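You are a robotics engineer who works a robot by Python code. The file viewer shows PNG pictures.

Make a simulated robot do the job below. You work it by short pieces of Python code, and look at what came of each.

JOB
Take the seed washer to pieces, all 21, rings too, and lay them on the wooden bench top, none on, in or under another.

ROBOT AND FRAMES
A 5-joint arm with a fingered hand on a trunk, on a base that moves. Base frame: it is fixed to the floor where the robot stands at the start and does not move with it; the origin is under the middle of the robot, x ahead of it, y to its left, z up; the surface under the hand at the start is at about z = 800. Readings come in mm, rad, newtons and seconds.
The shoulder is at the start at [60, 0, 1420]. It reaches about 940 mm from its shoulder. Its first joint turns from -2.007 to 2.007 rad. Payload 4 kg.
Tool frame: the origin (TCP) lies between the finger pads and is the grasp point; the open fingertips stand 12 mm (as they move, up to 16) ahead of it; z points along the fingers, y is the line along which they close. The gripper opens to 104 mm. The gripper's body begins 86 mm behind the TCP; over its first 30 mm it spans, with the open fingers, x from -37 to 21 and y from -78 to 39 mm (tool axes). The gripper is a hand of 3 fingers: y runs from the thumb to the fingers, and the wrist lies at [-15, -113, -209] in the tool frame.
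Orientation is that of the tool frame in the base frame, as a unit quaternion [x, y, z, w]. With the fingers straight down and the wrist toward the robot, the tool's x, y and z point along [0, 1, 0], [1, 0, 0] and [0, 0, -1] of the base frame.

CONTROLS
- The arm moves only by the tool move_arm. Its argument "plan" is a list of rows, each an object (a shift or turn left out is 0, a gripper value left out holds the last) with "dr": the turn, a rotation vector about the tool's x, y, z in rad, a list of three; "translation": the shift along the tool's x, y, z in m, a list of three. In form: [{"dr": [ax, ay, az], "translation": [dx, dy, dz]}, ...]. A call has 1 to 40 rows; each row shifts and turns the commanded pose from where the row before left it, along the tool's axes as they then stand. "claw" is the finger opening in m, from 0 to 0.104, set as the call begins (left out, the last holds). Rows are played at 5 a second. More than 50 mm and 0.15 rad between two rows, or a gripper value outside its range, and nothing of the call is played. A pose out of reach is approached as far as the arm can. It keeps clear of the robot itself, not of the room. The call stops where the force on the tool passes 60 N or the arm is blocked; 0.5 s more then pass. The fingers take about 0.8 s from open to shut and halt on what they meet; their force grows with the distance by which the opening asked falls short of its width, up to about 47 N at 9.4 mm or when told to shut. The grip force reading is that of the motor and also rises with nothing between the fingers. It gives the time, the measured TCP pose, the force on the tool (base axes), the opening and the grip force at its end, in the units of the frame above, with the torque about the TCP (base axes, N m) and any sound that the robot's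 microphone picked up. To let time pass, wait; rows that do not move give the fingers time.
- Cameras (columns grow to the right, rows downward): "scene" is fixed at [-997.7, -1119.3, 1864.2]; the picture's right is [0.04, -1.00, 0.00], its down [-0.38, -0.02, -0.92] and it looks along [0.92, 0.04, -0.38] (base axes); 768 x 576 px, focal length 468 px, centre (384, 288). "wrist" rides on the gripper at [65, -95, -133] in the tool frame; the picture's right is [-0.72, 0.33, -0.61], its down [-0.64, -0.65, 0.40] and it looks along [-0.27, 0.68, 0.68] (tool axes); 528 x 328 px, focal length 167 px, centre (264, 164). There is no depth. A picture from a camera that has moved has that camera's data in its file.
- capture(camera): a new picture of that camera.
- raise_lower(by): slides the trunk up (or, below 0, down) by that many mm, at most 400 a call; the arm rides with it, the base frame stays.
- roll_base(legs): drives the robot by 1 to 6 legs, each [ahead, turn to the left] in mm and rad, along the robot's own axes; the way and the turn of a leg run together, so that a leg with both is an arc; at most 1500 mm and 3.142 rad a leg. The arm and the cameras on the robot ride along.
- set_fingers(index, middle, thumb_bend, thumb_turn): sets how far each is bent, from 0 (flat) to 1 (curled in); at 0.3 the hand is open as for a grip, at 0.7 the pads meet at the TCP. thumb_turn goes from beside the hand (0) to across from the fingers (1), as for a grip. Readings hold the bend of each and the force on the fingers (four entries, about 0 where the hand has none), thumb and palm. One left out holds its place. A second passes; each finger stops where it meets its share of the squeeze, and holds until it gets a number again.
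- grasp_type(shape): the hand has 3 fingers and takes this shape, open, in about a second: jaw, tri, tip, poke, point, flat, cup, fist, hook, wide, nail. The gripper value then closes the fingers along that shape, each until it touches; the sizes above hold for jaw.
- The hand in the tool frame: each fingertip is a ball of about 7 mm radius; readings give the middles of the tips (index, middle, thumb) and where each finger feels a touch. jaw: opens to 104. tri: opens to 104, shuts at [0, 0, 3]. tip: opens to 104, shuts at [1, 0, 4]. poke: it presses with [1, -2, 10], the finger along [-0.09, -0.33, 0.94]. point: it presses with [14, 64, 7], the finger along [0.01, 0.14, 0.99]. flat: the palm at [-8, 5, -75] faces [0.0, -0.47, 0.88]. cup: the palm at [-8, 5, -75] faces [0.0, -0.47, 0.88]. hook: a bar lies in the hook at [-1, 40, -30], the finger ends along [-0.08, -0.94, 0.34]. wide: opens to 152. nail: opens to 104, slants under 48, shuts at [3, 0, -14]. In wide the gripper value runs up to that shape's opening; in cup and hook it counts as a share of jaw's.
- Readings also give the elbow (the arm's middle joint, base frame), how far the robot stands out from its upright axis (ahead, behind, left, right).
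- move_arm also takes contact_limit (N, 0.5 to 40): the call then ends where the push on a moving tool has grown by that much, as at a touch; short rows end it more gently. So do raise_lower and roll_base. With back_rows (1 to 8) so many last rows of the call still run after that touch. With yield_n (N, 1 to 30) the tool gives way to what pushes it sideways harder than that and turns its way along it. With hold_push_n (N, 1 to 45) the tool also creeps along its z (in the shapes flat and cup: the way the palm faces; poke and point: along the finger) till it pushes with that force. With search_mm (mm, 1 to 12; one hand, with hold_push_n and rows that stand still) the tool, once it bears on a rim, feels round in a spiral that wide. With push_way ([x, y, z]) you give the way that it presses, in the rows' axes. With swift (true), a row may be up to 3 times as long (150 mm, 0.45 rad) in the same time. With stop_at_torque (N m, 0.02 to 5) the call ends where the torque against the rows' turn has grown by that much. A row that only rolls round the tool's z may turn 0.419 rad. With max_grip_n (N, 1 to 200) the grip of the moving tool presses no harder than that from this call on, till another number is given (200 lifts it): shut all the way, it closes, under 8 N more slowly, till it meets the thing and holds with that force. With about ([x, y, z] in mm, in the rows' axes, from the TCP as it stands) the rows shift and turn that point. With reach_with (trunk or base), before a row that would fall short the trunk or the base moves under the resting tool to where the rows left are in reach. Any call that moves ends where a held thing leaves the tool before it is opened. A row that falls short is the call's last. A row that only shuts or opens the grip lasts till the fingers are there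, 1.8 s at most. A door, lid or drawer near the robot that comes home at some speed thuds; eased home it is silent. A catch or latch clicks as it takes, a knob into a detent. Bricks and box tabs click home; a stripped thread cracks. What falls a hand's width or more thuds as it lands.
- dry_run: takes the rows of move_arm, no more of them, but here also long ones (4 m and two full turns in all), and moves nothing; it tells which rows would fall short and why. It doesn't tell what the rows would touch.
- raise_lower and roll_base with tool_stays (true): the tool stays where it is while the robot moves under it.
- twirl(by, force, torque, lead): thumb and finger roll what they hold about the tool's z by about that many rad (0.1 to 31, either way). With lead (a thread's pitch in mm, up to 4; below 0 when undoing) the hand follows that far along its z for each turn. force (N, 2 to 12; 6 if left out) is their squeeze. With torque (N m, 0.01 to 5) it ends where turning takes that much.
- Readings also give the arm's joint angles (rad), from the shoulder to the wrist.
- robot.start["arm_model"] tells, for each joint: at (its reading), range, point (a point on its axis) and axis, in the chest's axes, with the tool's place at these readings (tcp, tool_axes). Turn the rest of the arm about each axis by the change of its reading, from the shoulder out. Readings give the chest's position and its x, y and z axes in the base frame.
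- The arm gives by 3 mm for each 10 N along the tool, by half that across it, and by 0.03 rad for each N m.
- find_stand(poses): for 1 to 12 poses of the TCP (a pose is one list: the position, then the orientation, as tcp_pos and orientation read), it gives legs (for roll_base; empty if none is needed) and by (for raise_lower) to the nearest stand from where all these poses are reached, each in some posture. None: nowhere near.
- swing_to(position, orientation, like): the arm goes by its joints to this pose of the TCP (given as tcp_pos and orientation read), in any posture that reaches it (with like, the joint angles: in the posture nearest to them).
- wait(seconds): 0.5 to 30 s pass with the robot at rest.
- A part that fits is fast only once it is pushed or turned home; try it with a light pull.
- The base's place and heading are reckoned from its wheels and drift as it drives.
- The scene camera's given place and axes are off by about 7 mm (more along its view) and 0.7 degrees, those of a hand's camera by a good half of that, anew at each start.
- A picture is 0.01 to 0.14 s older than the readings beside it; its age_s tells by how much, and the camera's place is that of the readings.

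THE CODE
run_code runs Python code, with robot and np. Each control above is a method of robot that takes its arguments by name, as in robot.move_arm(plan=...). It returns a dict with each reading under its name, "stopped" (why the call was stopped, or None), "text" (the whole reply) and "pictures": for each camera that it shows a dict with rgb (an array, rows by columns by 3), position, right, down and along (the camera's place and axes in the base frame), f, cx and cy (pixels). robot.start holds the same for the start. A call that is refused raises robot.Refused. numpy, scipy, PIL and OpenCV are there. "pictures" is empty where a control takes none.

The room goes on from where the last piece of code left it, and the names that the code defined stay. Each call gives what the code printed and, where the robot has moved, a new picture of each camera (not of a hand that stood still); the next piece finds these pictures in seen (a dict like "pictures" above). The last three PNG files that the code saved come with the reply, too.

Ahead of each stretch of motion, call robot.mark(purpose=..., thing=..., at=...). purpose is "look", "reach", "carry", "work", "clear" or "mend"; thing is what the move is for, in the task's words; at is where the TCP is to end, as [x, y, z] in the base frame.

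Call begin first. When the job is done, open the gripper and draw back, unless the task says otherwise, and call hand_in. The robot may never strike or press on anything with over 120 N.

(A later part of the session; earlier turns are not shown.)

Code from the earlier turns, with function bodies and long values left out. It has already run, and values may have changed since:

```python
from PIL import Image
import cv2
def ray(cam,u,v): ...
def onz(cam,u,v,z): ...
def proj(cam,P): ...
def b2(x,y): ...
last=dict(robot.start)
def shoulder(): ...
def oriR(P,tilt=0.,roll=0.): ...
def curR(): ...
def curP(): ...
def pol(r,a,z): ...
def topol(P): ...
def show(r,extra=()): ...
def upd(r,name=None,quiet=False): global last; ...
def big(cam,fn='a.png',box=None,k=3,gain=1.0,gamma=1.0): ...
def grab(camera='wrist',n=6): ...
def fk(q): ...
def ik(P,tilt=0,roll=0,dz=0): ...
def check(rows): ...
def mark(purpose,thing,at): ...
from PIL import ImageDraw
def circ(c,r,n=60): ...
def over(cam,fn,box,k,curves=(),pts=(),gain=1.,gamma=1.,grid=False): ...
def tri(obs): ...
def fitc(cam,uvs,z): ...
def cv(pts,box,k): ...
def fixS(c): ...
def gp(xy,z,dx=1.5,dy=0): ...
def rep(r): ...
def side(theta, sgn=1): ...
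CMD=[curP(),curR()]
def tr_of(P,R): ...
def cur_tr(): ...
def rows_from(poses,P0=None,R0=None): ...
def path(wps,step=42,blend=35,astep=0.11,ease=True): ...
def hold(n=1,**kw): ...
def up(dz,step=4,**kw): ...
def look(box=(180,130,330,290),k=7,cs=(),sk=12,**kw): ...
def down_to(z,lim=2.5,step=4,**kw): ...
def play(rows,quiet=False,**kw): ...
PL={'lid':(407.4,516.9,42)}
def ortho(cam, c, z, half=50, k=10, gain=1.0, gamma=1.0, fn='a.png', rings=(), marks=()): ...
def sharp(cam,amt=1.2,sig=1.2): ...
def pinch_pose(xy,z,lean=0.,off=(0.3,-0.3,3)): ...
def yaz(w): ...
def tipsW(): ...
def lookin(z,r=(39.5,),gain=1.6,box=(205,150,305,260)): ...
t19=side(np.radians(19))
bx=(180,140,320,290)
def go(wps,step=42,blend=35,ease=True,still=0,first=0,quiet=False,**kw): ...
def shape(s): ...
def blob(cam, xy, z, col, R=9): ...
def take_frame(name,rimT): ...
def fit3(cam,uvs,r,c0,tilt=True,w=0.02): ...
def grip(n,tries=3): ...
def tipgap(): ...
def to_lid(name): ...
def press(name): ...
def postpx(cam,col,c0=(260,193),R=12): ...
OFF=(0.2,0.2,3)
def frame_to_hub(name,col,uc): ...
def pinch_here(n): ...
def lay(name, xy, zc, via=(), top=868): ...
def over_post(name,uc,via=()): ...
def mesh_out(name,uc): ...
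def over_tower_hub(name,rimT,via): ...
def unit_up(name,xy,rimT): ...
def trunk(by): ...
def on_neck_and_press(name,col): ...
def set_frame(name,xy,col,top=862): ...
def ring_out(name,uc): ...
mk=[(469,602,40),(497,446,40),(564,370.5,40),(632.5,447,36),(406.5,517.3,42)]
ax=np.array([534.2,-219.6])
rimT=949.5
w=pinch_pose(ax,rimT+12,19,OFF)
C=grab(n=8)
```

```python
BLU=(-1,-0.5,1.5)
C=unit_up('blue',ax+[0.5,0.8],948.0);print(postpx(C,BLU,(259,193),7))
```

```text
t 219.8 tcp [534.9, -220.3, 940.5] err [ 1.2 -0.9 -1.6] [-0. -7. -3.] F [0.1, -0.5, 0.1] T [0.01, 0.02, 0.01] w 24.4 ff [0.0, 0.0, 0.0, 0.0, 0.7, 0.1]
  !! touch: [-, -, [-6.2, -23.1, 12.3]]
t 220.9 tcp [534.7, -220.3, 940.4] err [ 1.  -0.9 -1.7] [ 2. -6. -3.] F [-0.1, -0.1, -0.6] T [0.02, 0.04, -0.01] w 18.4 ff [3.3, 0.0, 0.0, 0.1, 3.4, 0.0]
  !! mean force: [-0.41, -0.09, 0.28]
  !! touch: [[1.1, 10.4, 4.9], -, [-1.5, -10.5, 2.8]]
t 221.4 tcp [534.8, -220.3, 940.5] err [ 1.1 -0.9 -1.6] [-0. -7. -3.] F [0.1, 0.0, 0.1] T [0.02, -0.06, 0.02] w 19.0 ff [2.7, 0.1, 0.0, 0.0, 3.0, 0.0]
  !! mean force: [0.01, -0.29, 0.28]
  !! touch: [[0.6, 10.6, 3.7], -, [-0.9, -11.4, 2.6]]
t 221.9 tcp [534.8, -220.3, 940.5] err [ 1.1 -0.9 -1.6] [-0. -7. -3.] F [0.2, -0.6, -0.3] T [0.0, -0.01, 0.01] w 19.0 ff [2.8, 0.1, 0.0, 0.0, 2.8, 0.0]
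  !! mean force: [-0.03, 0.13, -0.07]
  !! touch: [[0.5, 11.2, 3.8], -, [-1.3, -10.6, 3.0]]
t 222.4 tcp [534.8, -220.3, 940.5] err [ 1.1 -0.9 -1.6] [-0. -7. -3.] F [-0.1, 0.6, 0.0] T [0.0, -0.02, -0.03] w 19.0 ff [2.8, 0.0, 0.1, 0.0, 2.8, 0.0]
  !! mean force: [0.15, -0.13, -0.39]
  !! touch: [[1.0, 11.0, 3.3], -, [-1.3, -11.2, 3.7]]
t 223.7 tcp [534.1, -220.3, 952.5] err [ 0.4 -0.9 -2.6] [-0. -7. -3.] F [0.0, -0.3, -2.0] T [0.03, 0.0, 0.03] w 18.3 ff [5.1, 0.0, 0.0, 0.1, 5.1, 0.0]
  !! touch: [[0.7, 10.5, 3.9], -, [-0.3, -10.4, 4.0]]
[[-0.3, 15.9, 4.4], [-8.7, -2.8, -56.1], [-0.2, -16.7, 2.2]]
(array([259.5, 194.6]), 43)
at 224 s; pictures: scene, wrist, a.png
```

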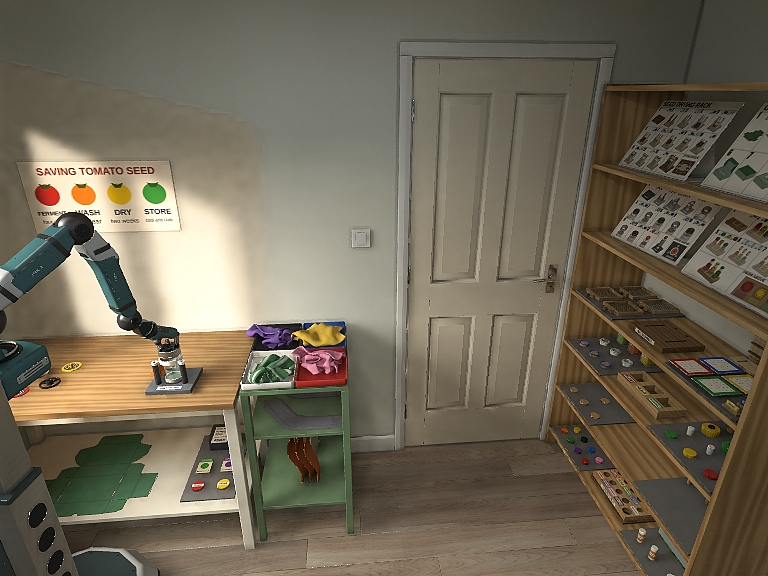

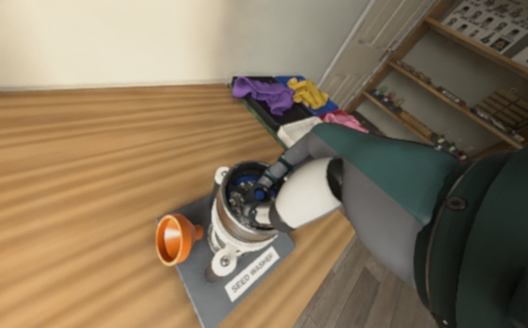

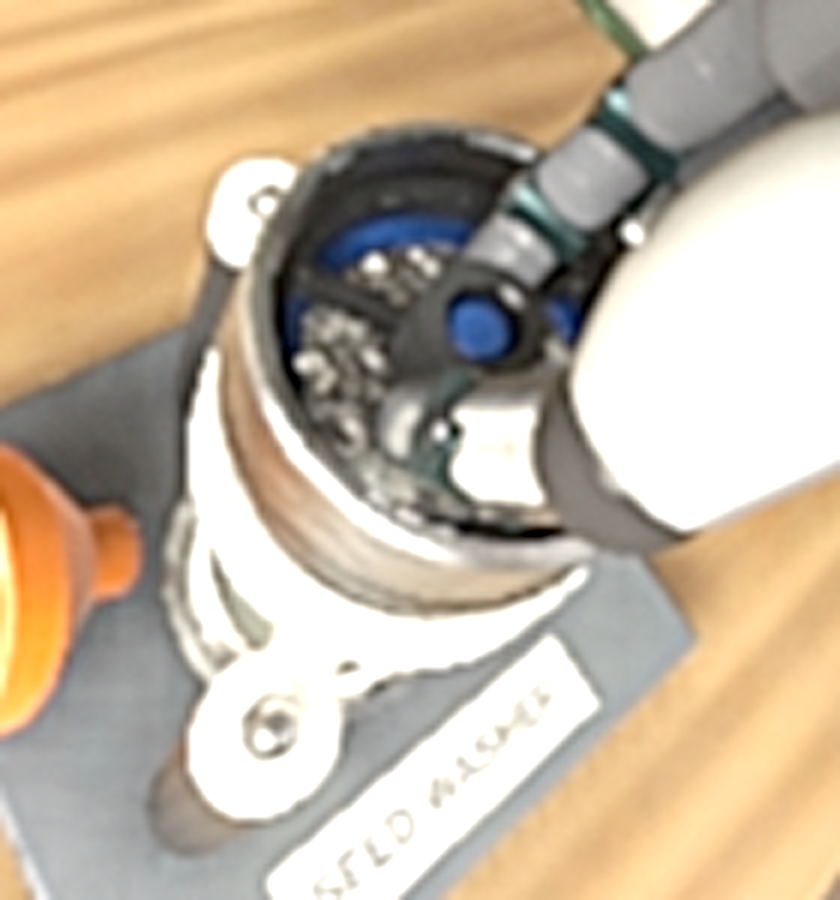

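```python
lidc=np.array([406.0,517.6])
w=pinch_pose(lidc,861,19,OFF)
mark('carry','blue sieve frame with mesh and ring',pinch_pose(lidc,839,19,OFF))
P=CMD[0]
go([[P[0],P[1],982,*t19],[*pol(545,-8,978),*t19],[*pol(595,28,930),*t19],[w[0],w[1],900,*t19],w],step=30,blend=50,max_grip_n=7.5)
assert not last['stopped']
C=grab(n=8);over(sharp(C),'b.png',bx,6,[circ([*lidc,808],42)],gain=1.5,gamma=.8);print(postpx(C,BLU,(259,193),7))
```

```text
t 230.5 tcp [405.6, 516.6, 865.8] err [-0.8  0.1  2. ] [ 2. -3.  4.] F [-0.7, 0.3, -1.4] T [0.01, 0.01, 0.02] w 19.6 ff [6.5, 0.1, 0.0, 0.1, 6.7, 0.0]
  !! touch: [[0.1, 11.0, 4.3], -, [0.0, -11.1, 2.9]]
(array([260.1, 194.4]), 47)
at 230 s; pictures: scene, wrist, b.png
```

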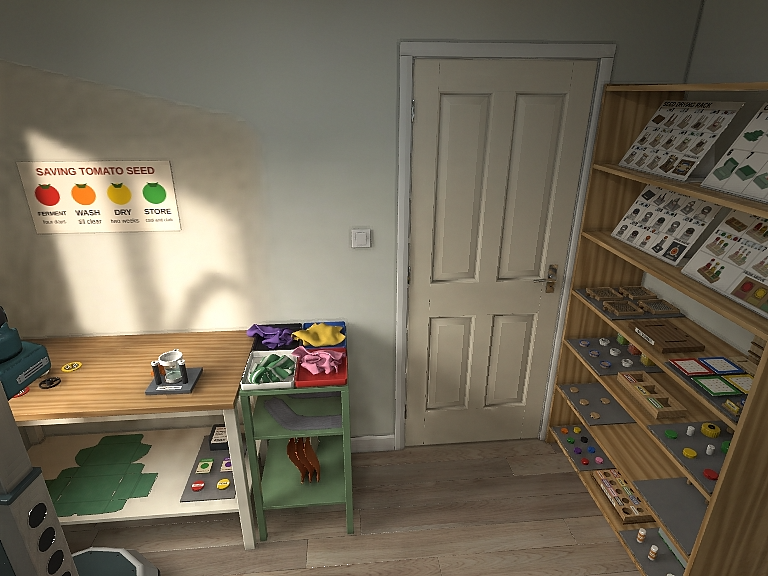

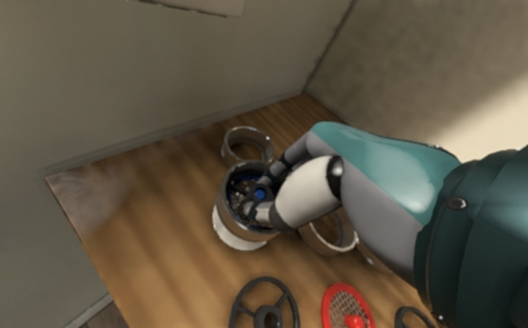

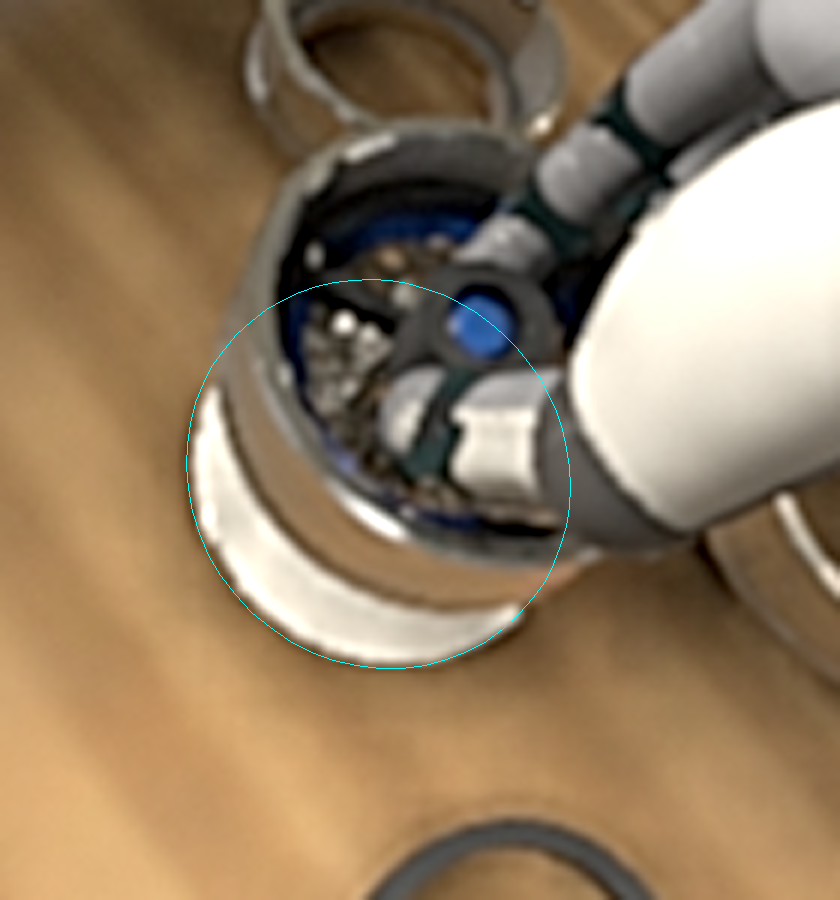

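```python
def on_neck_and_press(name,col):
    P=CMD[0]
    go([[P[0],P[1],848,*t19]],step=14)
    down_to(833,lim=2.5,step=3.5)
    assert last['stopped'] and curP()[2]>837
    uc=(curP()+curR()@np.array([0.3,0,3]))[:2]
    g=gp(uc,839.5,dx=2.6)
    mark('reach',name+' sieve frame',g)
    hold(1,claw=0.027)
    P=CMD[0]
    go([[P[0],P[1],858,*t19],gp(uc,871,dx=2.6)],step=16,blend=8)
    shape('jaw')
    go([g],step=13,claw=0.09)
    assert np.linalg.norm(last['contact_force'])<3
    grip(12)
    C=grab(n=4);print(postpx(C,col,(265,195),8))
    mark('work','ring out of the '+name+' sieve frame',g+[0,0,-6])
    P=CMD[0]
    r=go([[P[0],P[1],826]],step=3,ease=False,contact_limit=11)
    C=grab(n=4);print(postpx(C,col,(268,194),8),'pop' in r['text'],tipgap())
    over(sharp(C),'a.png',bx,6,gain=1.5,gamma=.8)
on_neck_and_press('blue',BLU)
```

```text
t 231.4 tcp [405.3, 515.8, 849.3] err [-1.1 -0.7  1.3] [ 2. -3.  4.] F [-0.6, 0.3, -1.0] T [0.0, -0.02, -0.01] w 19.6 ff [6.5, 0.0, 0.0, 0.0, 6.5, 0.0]
  !! touch: [[0.6, 10.6, 4.1], -, [-0.1, -10.8, 2.3]]
t 232.8 tcp [406.1, 515.4, 842.6] err [-0.3 -1.1  0. ] [ 1. -0.  2.] F [0.2, 0.5, 1.1] T [-0.02, 0.03, 0.01] w 20.2 ff [6.5, 0.0, 0.0, 0.0, 7.3, 0.0]
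  !! touch: [[0.9, 11.0, 3.6], -, [-0.9, -11.1, 3.1]]
  !! stopped in row 5: the force on the tool changed by as much as was asked; the commanded pose now lies on the row's line, as far along as the tool got
t 233.9 tcp [406.3, 515.6, 842.6] err [-0.1 -0.9  0. ] [ 2. -3.  2.] F [0.3, -0.1, 0.9] T [0.01, 0.01, 0.0] w 26.8 ff [0.0, 0.0, 0.0, 0.0, 0.4, 0.0]
  !! mean force: [0.14, -0.08, 0.72]
  !! touch: [-, -, [-7.0, -20.8, 10.9]]
t 236.8 tcp [403.7, 517.2, 870.9] err [ 0.4 -0.8 -0.1] [-0. -0.  6.] F [0.0, -0.4, 0.2] T [0.0, 0.0, 0.0] w 28.3 ff [0.1, 0.1, 0.0, 0.1, 0.0, 0.0]
t 238.9 tcp [402.7, 518.3, 839.9] err [-0.6  0.3  0.4] [ 0. -0.  4.] F [0.4, -0.1, 0.5] T [-0.02, -0.01, 0.0] w 92.1 ff [0.0, 0.0, 0.0, 0.1, 0.0, 0.1]
t 240.3 tcp [402.7, 518.6, 839.6] err [-0.6  0.6  0.1] [ 0. -0.  4.] F [-0.6, 0.0, 0.1] T [-0.01, -0.01, 0.02] w 78.7 ff [6.6, 3.4, 0.0, 0.1, 9.7, 0.1]
  !! mean force: [0.06, 0.19, 0.16]
  !! touch: [[5.0, 38.9, 4.2], [-10.2, 40.3, 4.0], [-1.6, -40.6, 0.9]]
  tips [[6.5, 44.2, 4.3], [-11.0, 45.1, 3.4], [0.5, -46.8, 4.4]]
(array([265.9, 195.7]), 43)
t 241.8 tcp [403.6, 518.5, 829.6] err [0.3 0.5 3.6] [ 1. -3.  4.] F [-2.0, -0.2, 7.9] T [-0.02, 0.05, -0.09] w 78.0 ff [5.9, 3.2, 0.1, 0.0, 10.9, 0.0]
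  !! touch: [[4.9, 38.9, 4.3], [-9.4, 38.2, 4.1], [-1.3, -42.1, 2.1]]
  !! heard: pop
(array([271.1, 193.9]), 40) True 90.3
at 242 s; pictures: scene, wrist, a.png
```

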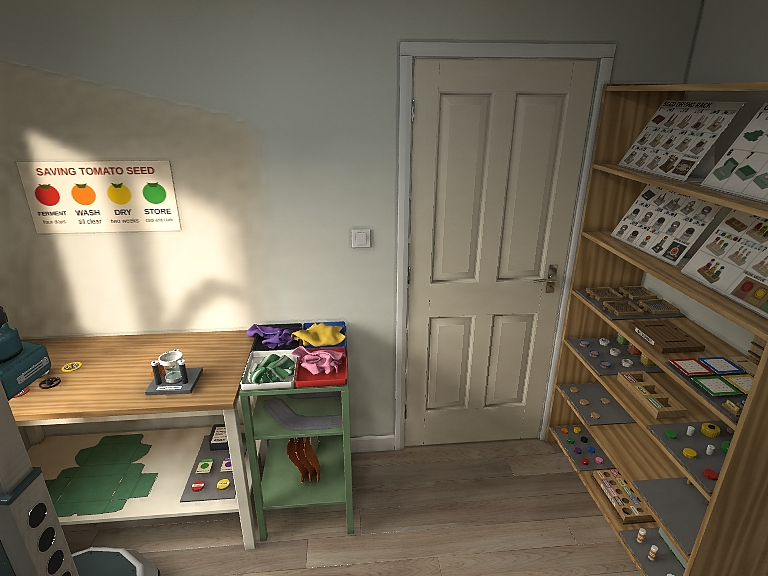

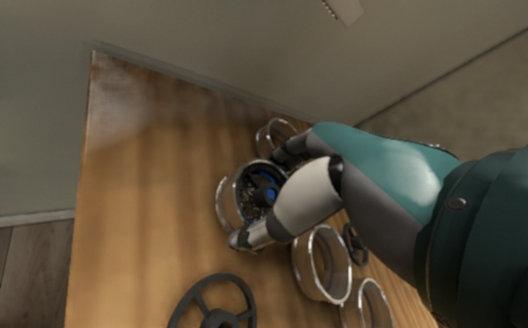

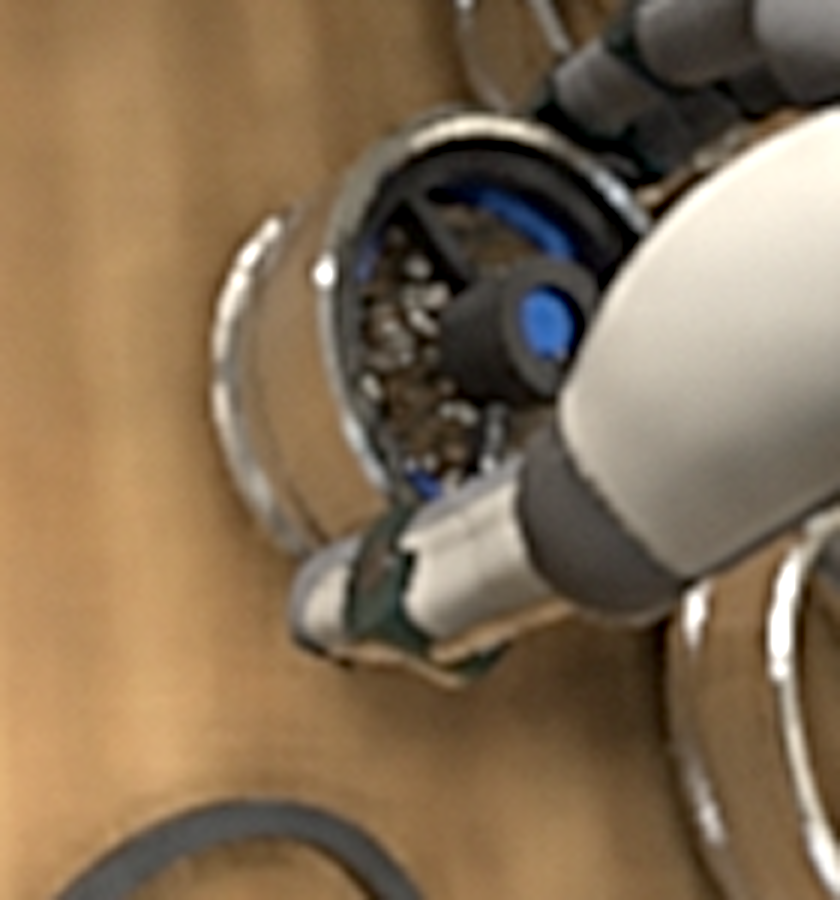

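```python
uc,C=set_frame('blue sieve frame',pol(418,37,0)[:2],BLU,top=863)
```

```text
t 245.6 tcp [392.4, 255.0, 829.7] err [ 0.4  1.2 -1.3] [ 3. -4. -1.] F [0.4, -0.6, -1.1] T [0.01, -0.01, -0.03] w 79.0 ff [3.6, 2.1, 0.0, 0.0, 5.1, 0.1]
  !! touch: [[4.0, 39.0, 4.2], [-9.1, 38.9, 4.7], [-0.7, -42.2, 1.9]]
t 247.3 tcp [392.0, 253.5, 820.4] err [-0.2 -0.9  0. ] [ 2. -3.  1.] F [1.1, 0.3, -1.1] T [-0.02, 0.01, -0.01] w 75.4 ff [3.6, 2.3, 0.0, 0.1, 5.7, 0.0]
  !! touch: [[5.5, 38.3, 4.4], [-9.6, 38.6, 2.7], [-0.7, -41.4, 3.1]]
  !! stopped in row 6: the force on the tool changed by as much as was asked; the commanded pose now lies on the row's line, as far along as the tool got
(array([268.3, 196.4]), 31) 90.85
[393.17 251.88]
at 247 s; pictures: scene, wrist, a.png
```

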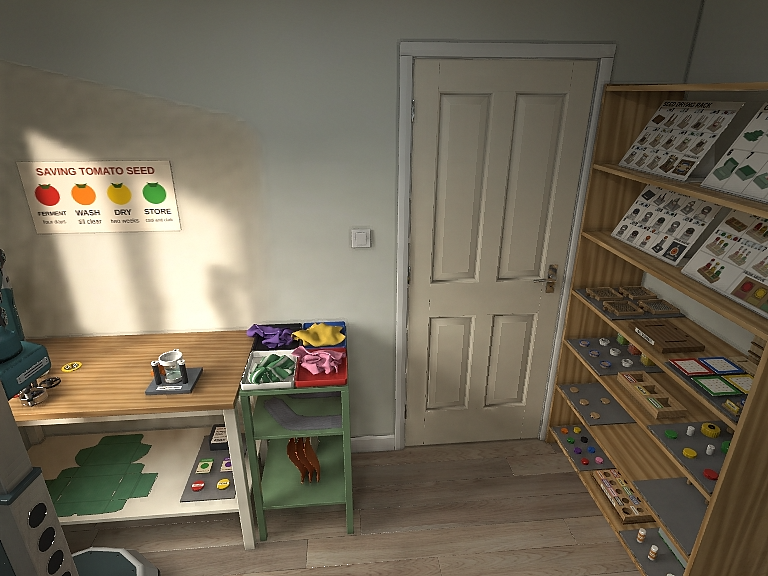

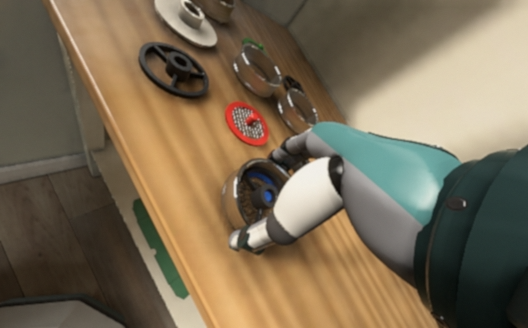

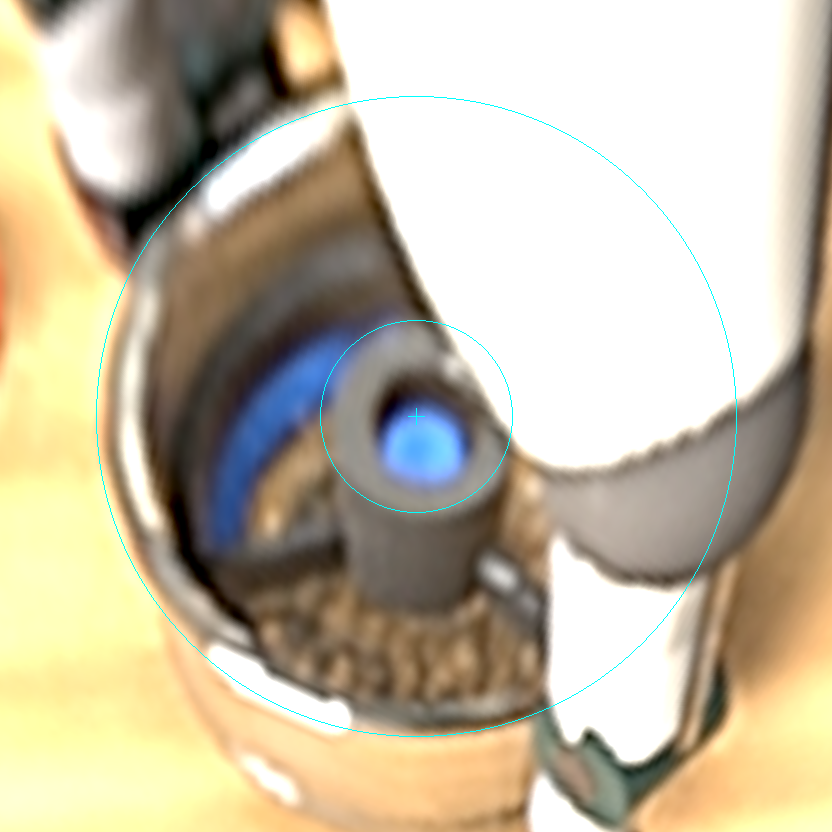

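```python
uc=np.array([393.0,250.8]);PL['frame blue']=(*uc,40)
C=frame_to_hub('blue',BLU,uc)
```

```text
t 254.1 tcp [392.9, 247.9, 858.7] err [-0.2 -2.2  0.8] [ 2.  2. -2.] F [-0.5, 0.4, -0.5] T [0.01, -0.03, 0.0] w 94.5 ff [0.1, 0.0, 0.0, 0.0, 0.0, 0.0]
t 257.5 tcp [391.9, 248.4, 846.9] err [-1.1 -1.2  0.1] [ 2. -3. -3.] F [1.5, 0.7, 0.1] T [0.03, 0.0, 0.01] w 27.5 ff [0.0, 0.0, 0.0, 0.1, 0.0, 0.0]
[array([411.14, 252.29, 843.66]), array([391.64, 224.85, 888.9 ]), array([371.65, 245.93, 843.8 ])] [391.39 249.11 843.73]
at 258 s; pictures: scene, wrist, a.png
```

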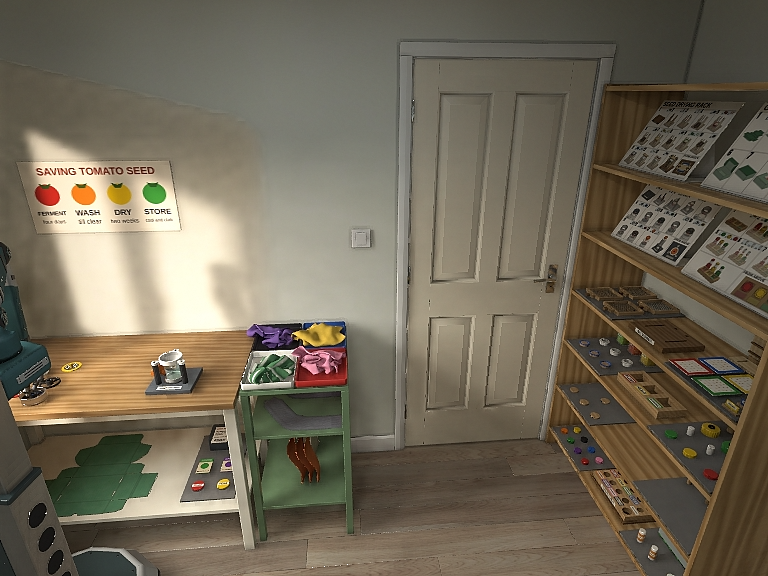

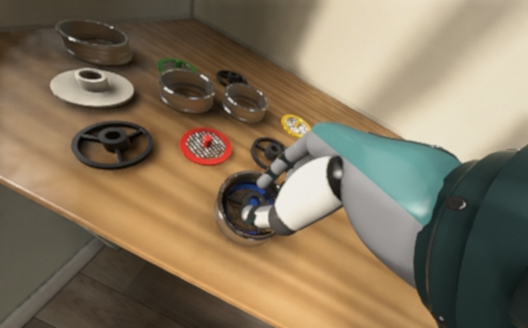

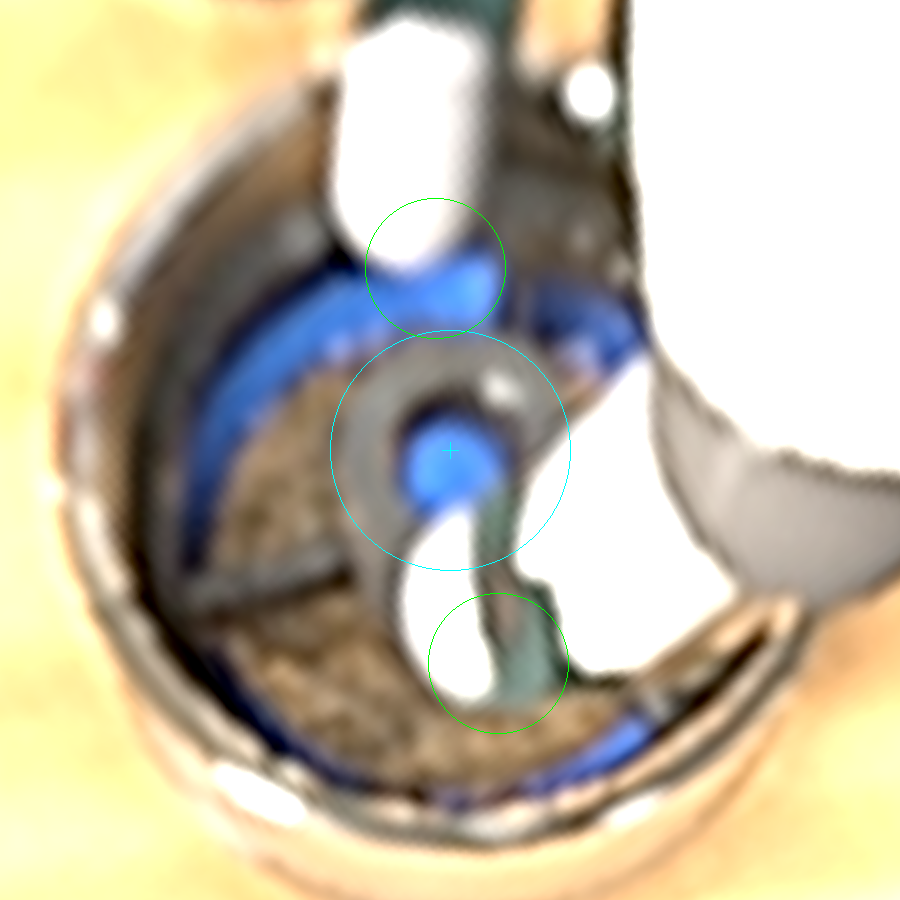

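```python
hub=ring_out('blue',np.array([393.1,251.0]));print(hub)
```

```text
t 259.0 tcp [393.2, 248.6, 826.7] err [ 0.1 -1.2  0.1] [ 3. -2. -3.] F [-0.2, 0.4, -0.2] T [0.0, 0.03, 0.01] w 27.5 ff [0.0, 0.0, 0.0, 0.1, 0.0, 0.0]
t 260.1 tcp [393.2, 248.7, 826.9] err [ 0.1 -1.1  0.3] [ 3. -2. -3.] F [-0.4, 0.0, 1.2] T [-0.01, 0.02, 0.02] w 19.4 ff [4.9, 0.1, 0.1, 0.0, 4.8, 0.0]
  !! mean force: [0.28, 0.18, -0.08]
  !! touch: [[-0.3, 11.2, 3.8], -, [-0.5, -11.6, 3.2]]
t 261.3 tcp [393.9, 249.1, 840.1] err [ 0.8 -0.7 -0.5] [ 4. -2. -3.] F [-0.6, 0.0, -0.5] T [-0.01, -0.01, 0.0] w 20.4 ff [5.1, 0.0, 0.0, 0.0, 4.9, 0.0]
  !! touch: [[0.6, 11.2, 3.3], -, [0.4, -11.3, 1.9]]
[392.95 249.66]
at 261 s; pictures: scene, wrist, b.png
```

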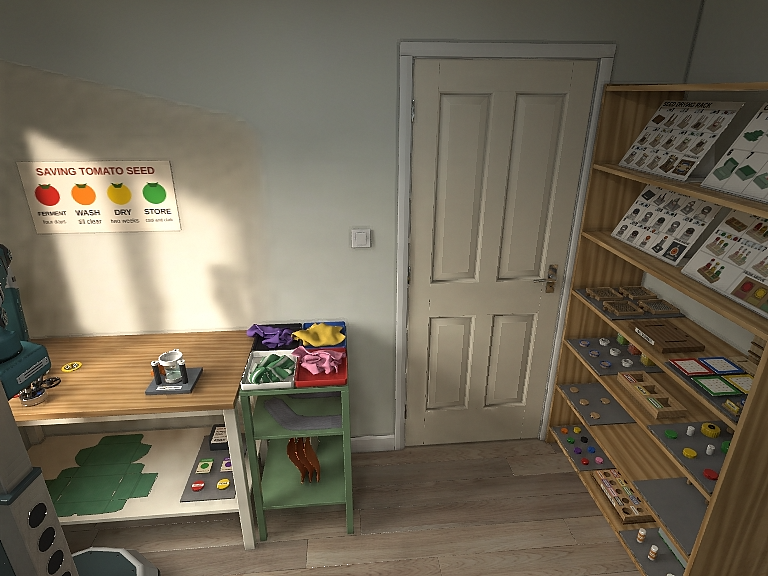

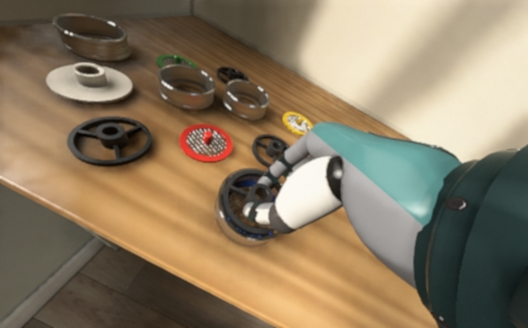

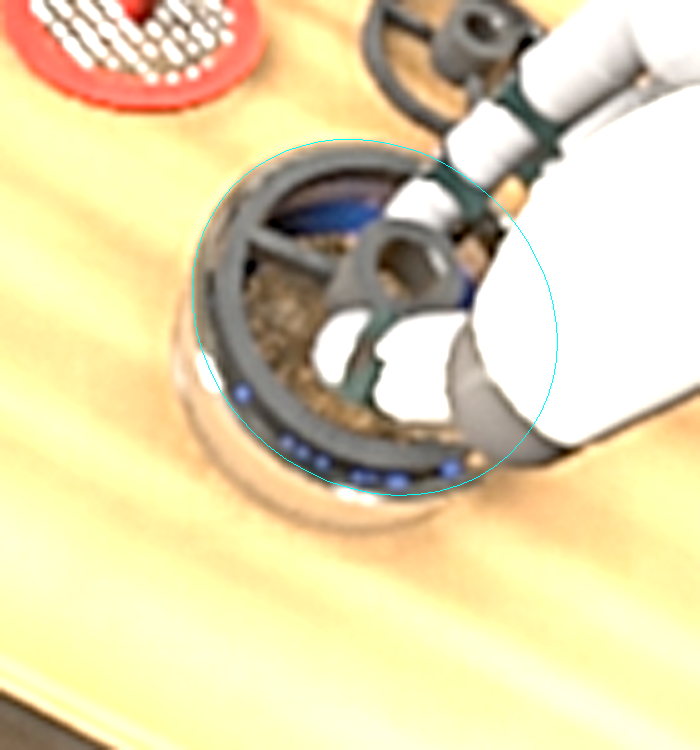

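```python
lay('blue sieve ring',pol(520,20,0)[:2],812.5,top=868)
uc=np.array([393.0,250.0])
C=over_post('blue',uc)
```

```text
t 264.1 tcp [551.4, 177.6, 821.5] err [ 1.4 -1.1  0.2] [-2. -0.  0.] F [0.0, 0.8, 0.7] T [-0.01, 0.02, 0.0] w 20.4 ff [5.0, 0.0, 0.0, 0.1, 4.9, 0.1]
  !! touch: [[-0.4, 11.3, 4.3], -, [-0.1, -11.4, 2.1]]
t 265.7 tcp [550.4, 178.2, 813.0] err [-0.3  0.   0. ] [1. 1. 1.] F [0.6, 0.1, 0.2] T [-0.01, 0.01, 0.03] w 19.7 ff [4.7, 0.1, 0.0, 0.0, 4.7, 0.0]
  !! touch: [[0.1, 11.4, 4.1], -, [-0.8, -11.2, 3.5]]
  !! stopped in row 5: the force on the tool changed by as much as was asked; the commanded pose now lies on the row's line, as far along as the tool got
t 266.6 tcp [550.6, 178.2, 813.1] err [-0.1  0.   0.1] [1. 1. 1.] F [-0.4, 0.3, 0.8] T [-0.03, 0.05, 0.02] w 24.0 ff [0.0, 0.0, 0.1, 0.0, 0.3, 0.0]
  !! mean force: [-0.03, 0.02, 0.11]
  !! touch: [-, -, [-7.5, -22.1, 10.7]]
t 269.0 tcp [391.0, 247.2, 842.0] err [-2.  -1.6 -2.8] [0. 1. 1.] F [-0.3, -0.2, 0.4] T [0.0, 0.0, 0.02] w 22.9 ff [0.1, 0.0, 0.0, 0.0, 0.0, 0.1]
tips centre [390.31 248.32 838.77] uc [393. 250.]
at 269 s; pictures: scene, wrist, a.png
```

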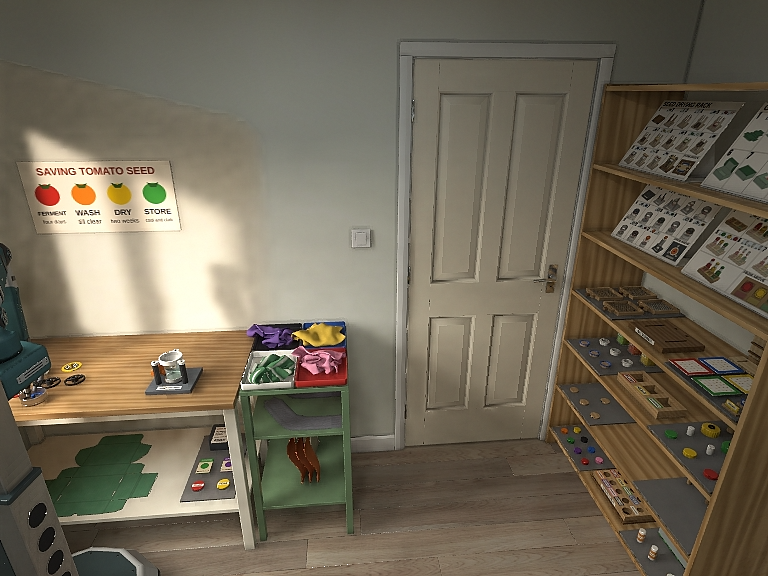

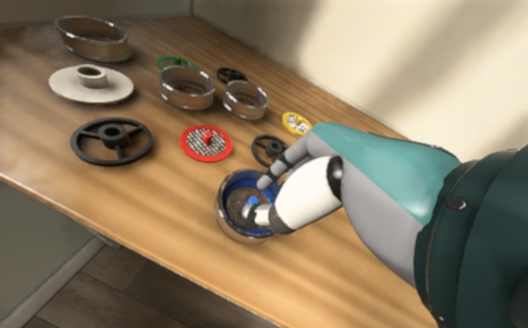

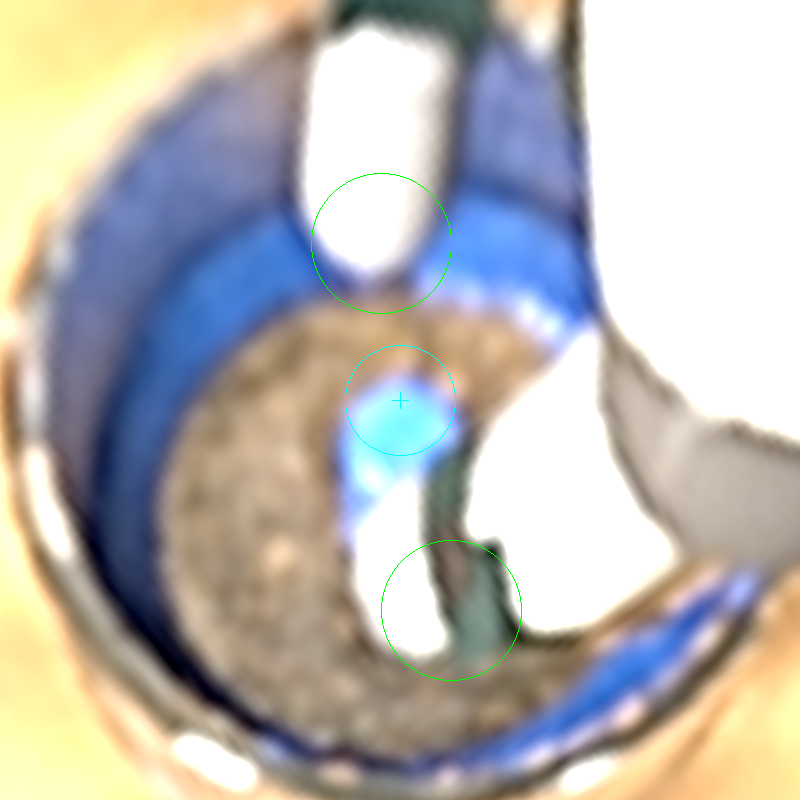

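```python
P=CMD[0]
go([[P[0]-0.5,P[1]+0.6,826.0,*t19]],step=4.5,ease=False,contact_limit=2.5)
def postview(C,fn='a.png',gain=1.0):
    k=24;b=(240,175,280,215)
    a=cv2.resize(sharp(C,0.6)['rgb'][b[1]:b[3],b[0]:b[2]],None,fx=k,fy=k,interpolation=cv2.INTER_CUBIC)
    im=Image.fromarray(np.clip(a*gain,0,255).astype(np.uint8));d=ImageDraw.Draw(im)
    for m,c in((313.3,'red'),(313.3-6,'white'),(313.3+6,'white')):
        d.line([(((m-0.39*v)/0.92-b[0])*k,(v-b[1])*k) for v in (175,215)],fill=c)
    im.save(fn)
C=grab(n=8);postview(C)
```

```text
t 270.1 tcp [392.5, 248.6, 826.3] err [ 1.  -0.   0.3] [ 2. -1. -1.] F [-0.2, 0.3, -0.4] T [-0.02, -0.01, -0.01] w 22.9 ff [0.0, 0.0, 0.0, 0.1, 0.0, 0.1]
at 270 s; pictures: scene, wrist, a.png
```

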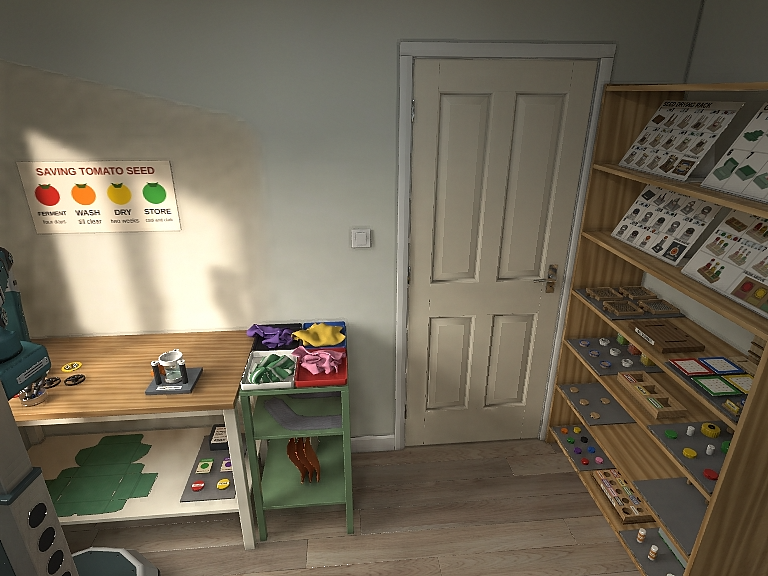

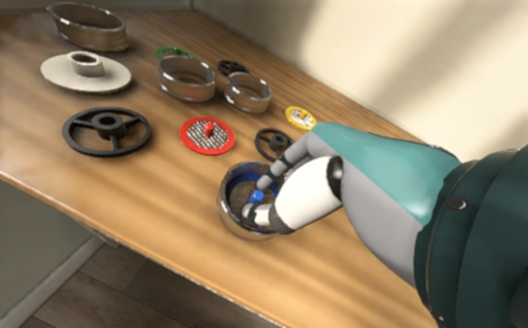

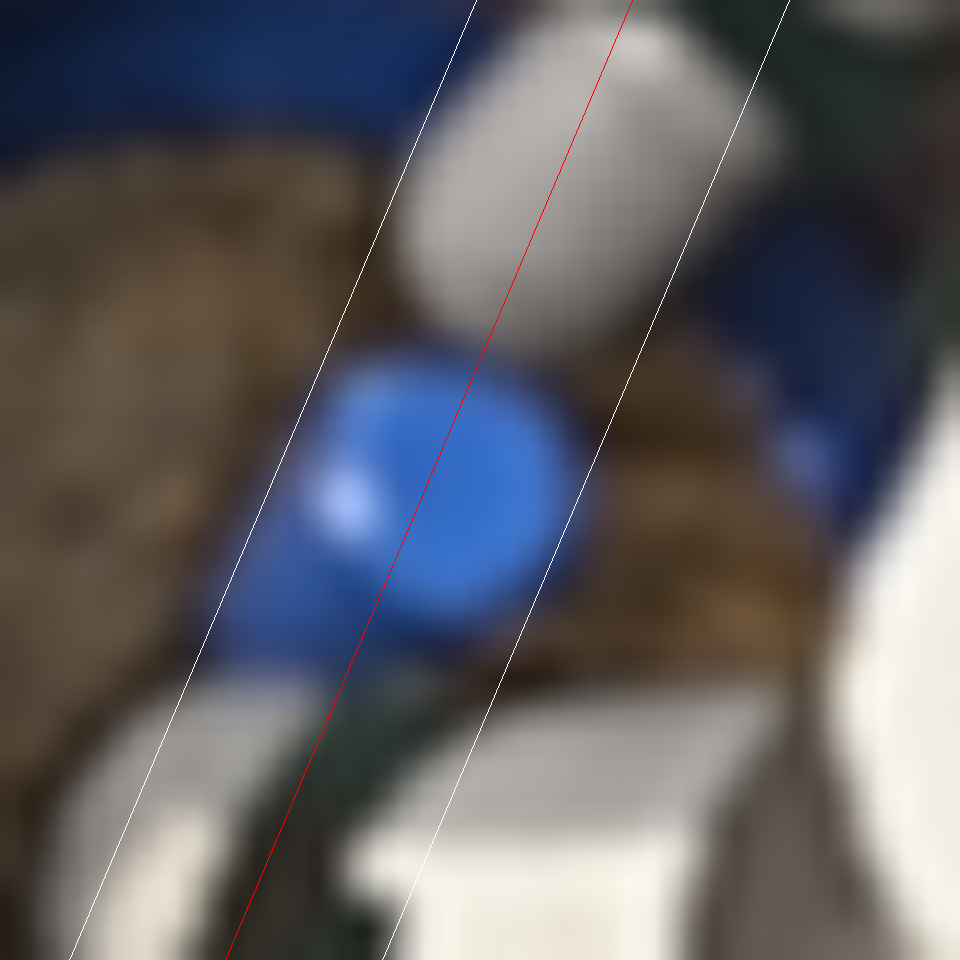

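```python
pinch_here(5)
mark('work','blue sieve mesh',CMD[0]+[0,0,14])
up(14,step=4,contact_limit=4);print(last['fingertips'])
C=grab(n=8);postview(C);over(sharp(C),'b.png',bx,5,[circ([*uc,833],40)],gain=1.2,gamma=.8)
```

```text
t 271.6 tcp [392.2, 248.3, 826.3] err [ 0.7 -0.3  0.3] [ 2.  2. -2.] F [0.6, -0.5, 0.3] T [-0.01, -0.03, -0.03] w 10.0 ff [4.2, 0.0, 0.0, 0.0, 4.1, 0.0]
  !! mean force: [0.17, -0.07, 0.21]
  !! touch: [[0.2, 4.6, 3.8], -, [-0.5, -7.6, 1.8]]
t 272.9 tcp [391.9, 248.4, 840.9] err [ 0.4 -0.2  0.9] [ 2.  2. -2.] F [0.2, 0.3, 0.1] T [-0.01, 0.01, -0.01] w 10.0 ff [4.2, 0.0, 0.0, 0.0, 4.1, 0.1]
  !! touch: [[0.0, 4.3, 2.6], -, [0.3, -8.4, 1.9]]
[[1.0, 9.6, 4.5], [-8.9, -3.0, -56.6], [-0.1, -13.8, 2.9]]
at 273 s; pictures: scene, wrist, a.png, b.png
```

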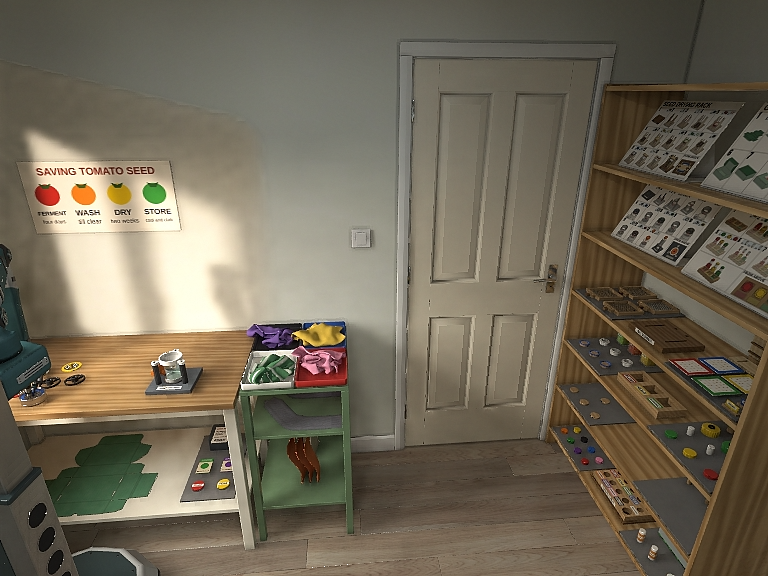

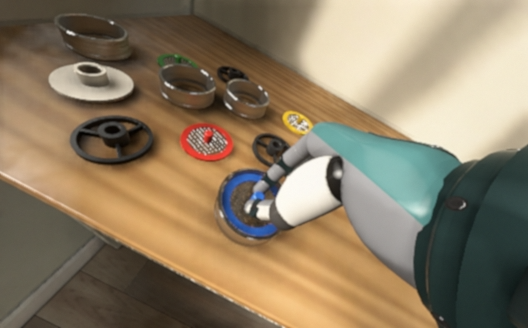

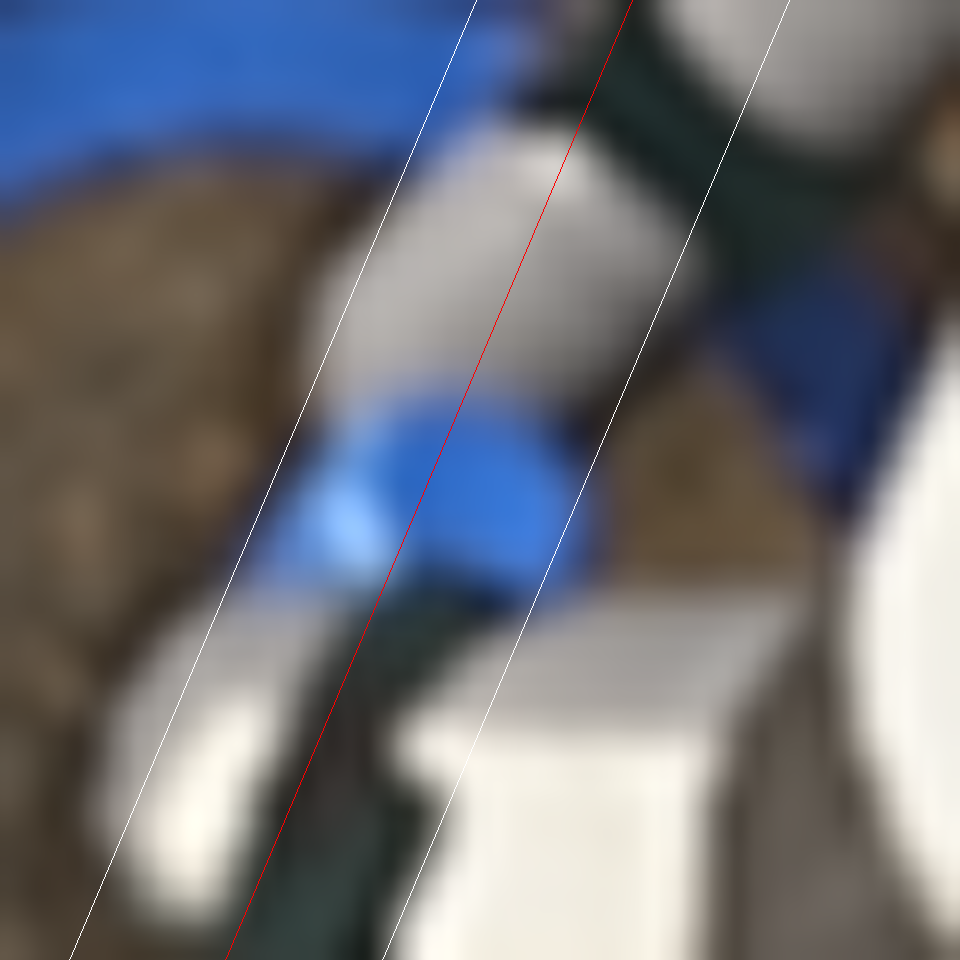

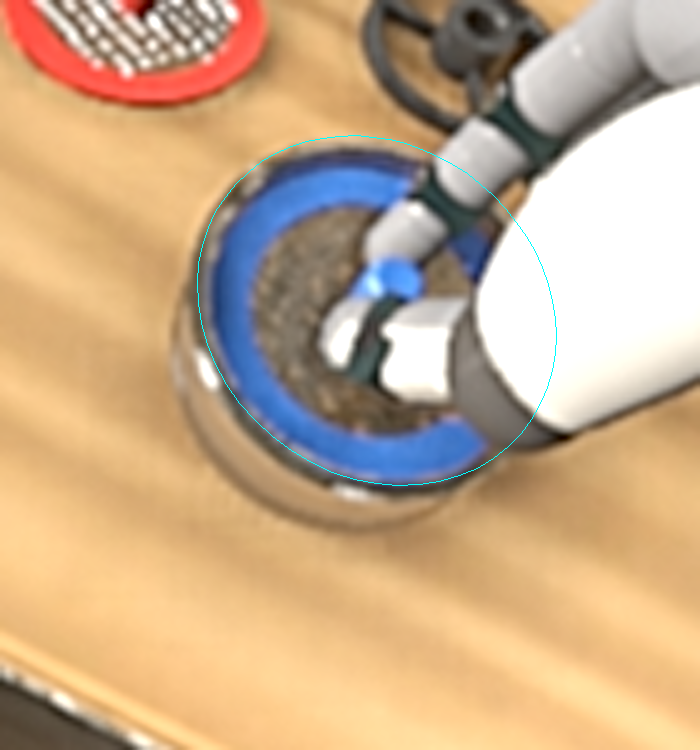

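```python
s2=pol(418,23,0)[:2]
w=pinch_pose(s2,823,19,OFF);mark('carry','blue sieve mesh',pinch_pose(s2,815,19,OFF))
P=CMD[0]
go([[P[0],P[1],864,*t19],[w[0],w[1],862,*t19],w],step=20,blend=9,max_grip_n=4)
assert not last['stopped']
down_to(811,lim=2,step=3)
C=grab(n=4);over(sharp(C),'b.png',bx,5,[circ([*s2,800],35)],gain=1.2,gamma=.8)
S=fixS(grab('scene',n=8));over(S,'a.png',(135,335,215,400),14)
```

```text
t 275.4 tcp [444.9, 162.6, 825.5] err [-1.3 -1.6 -0.3] [-2.  2.  2.] F [0.2, 0.4, -0.2] T [0.0, -0.02, 0.01] w 9.1 ff [3.1, 0.0, 0.0, 0.1, 3.1, 0.0]
  !! touch: [[0.4, 5.1, 4.0], -, [-1.2, -6.9, 3.2]]
t 276.9 tcp [447.1, 163.1, 816.5] err [ 1.6 -0.3  0. ] [ 1. -0.  5.] F [-0.1, 0.4, 0.7] T [0.0, -0.01, 0.03] w 9.1 ff [3.5, 0.0, 0.0, 0.0, 3.4, 0.0]
  !! touch: [[0.2, 4.3, 3.8], -, [-0.9, -8.0, 3.5]]
  !! stopped in row 5: the force on the tool changed by as much as was asked; the commanded pose now lies on the row's line, as far along as the tool got
at 277 s; pictures: scene, wrist, b.png, a.png
```

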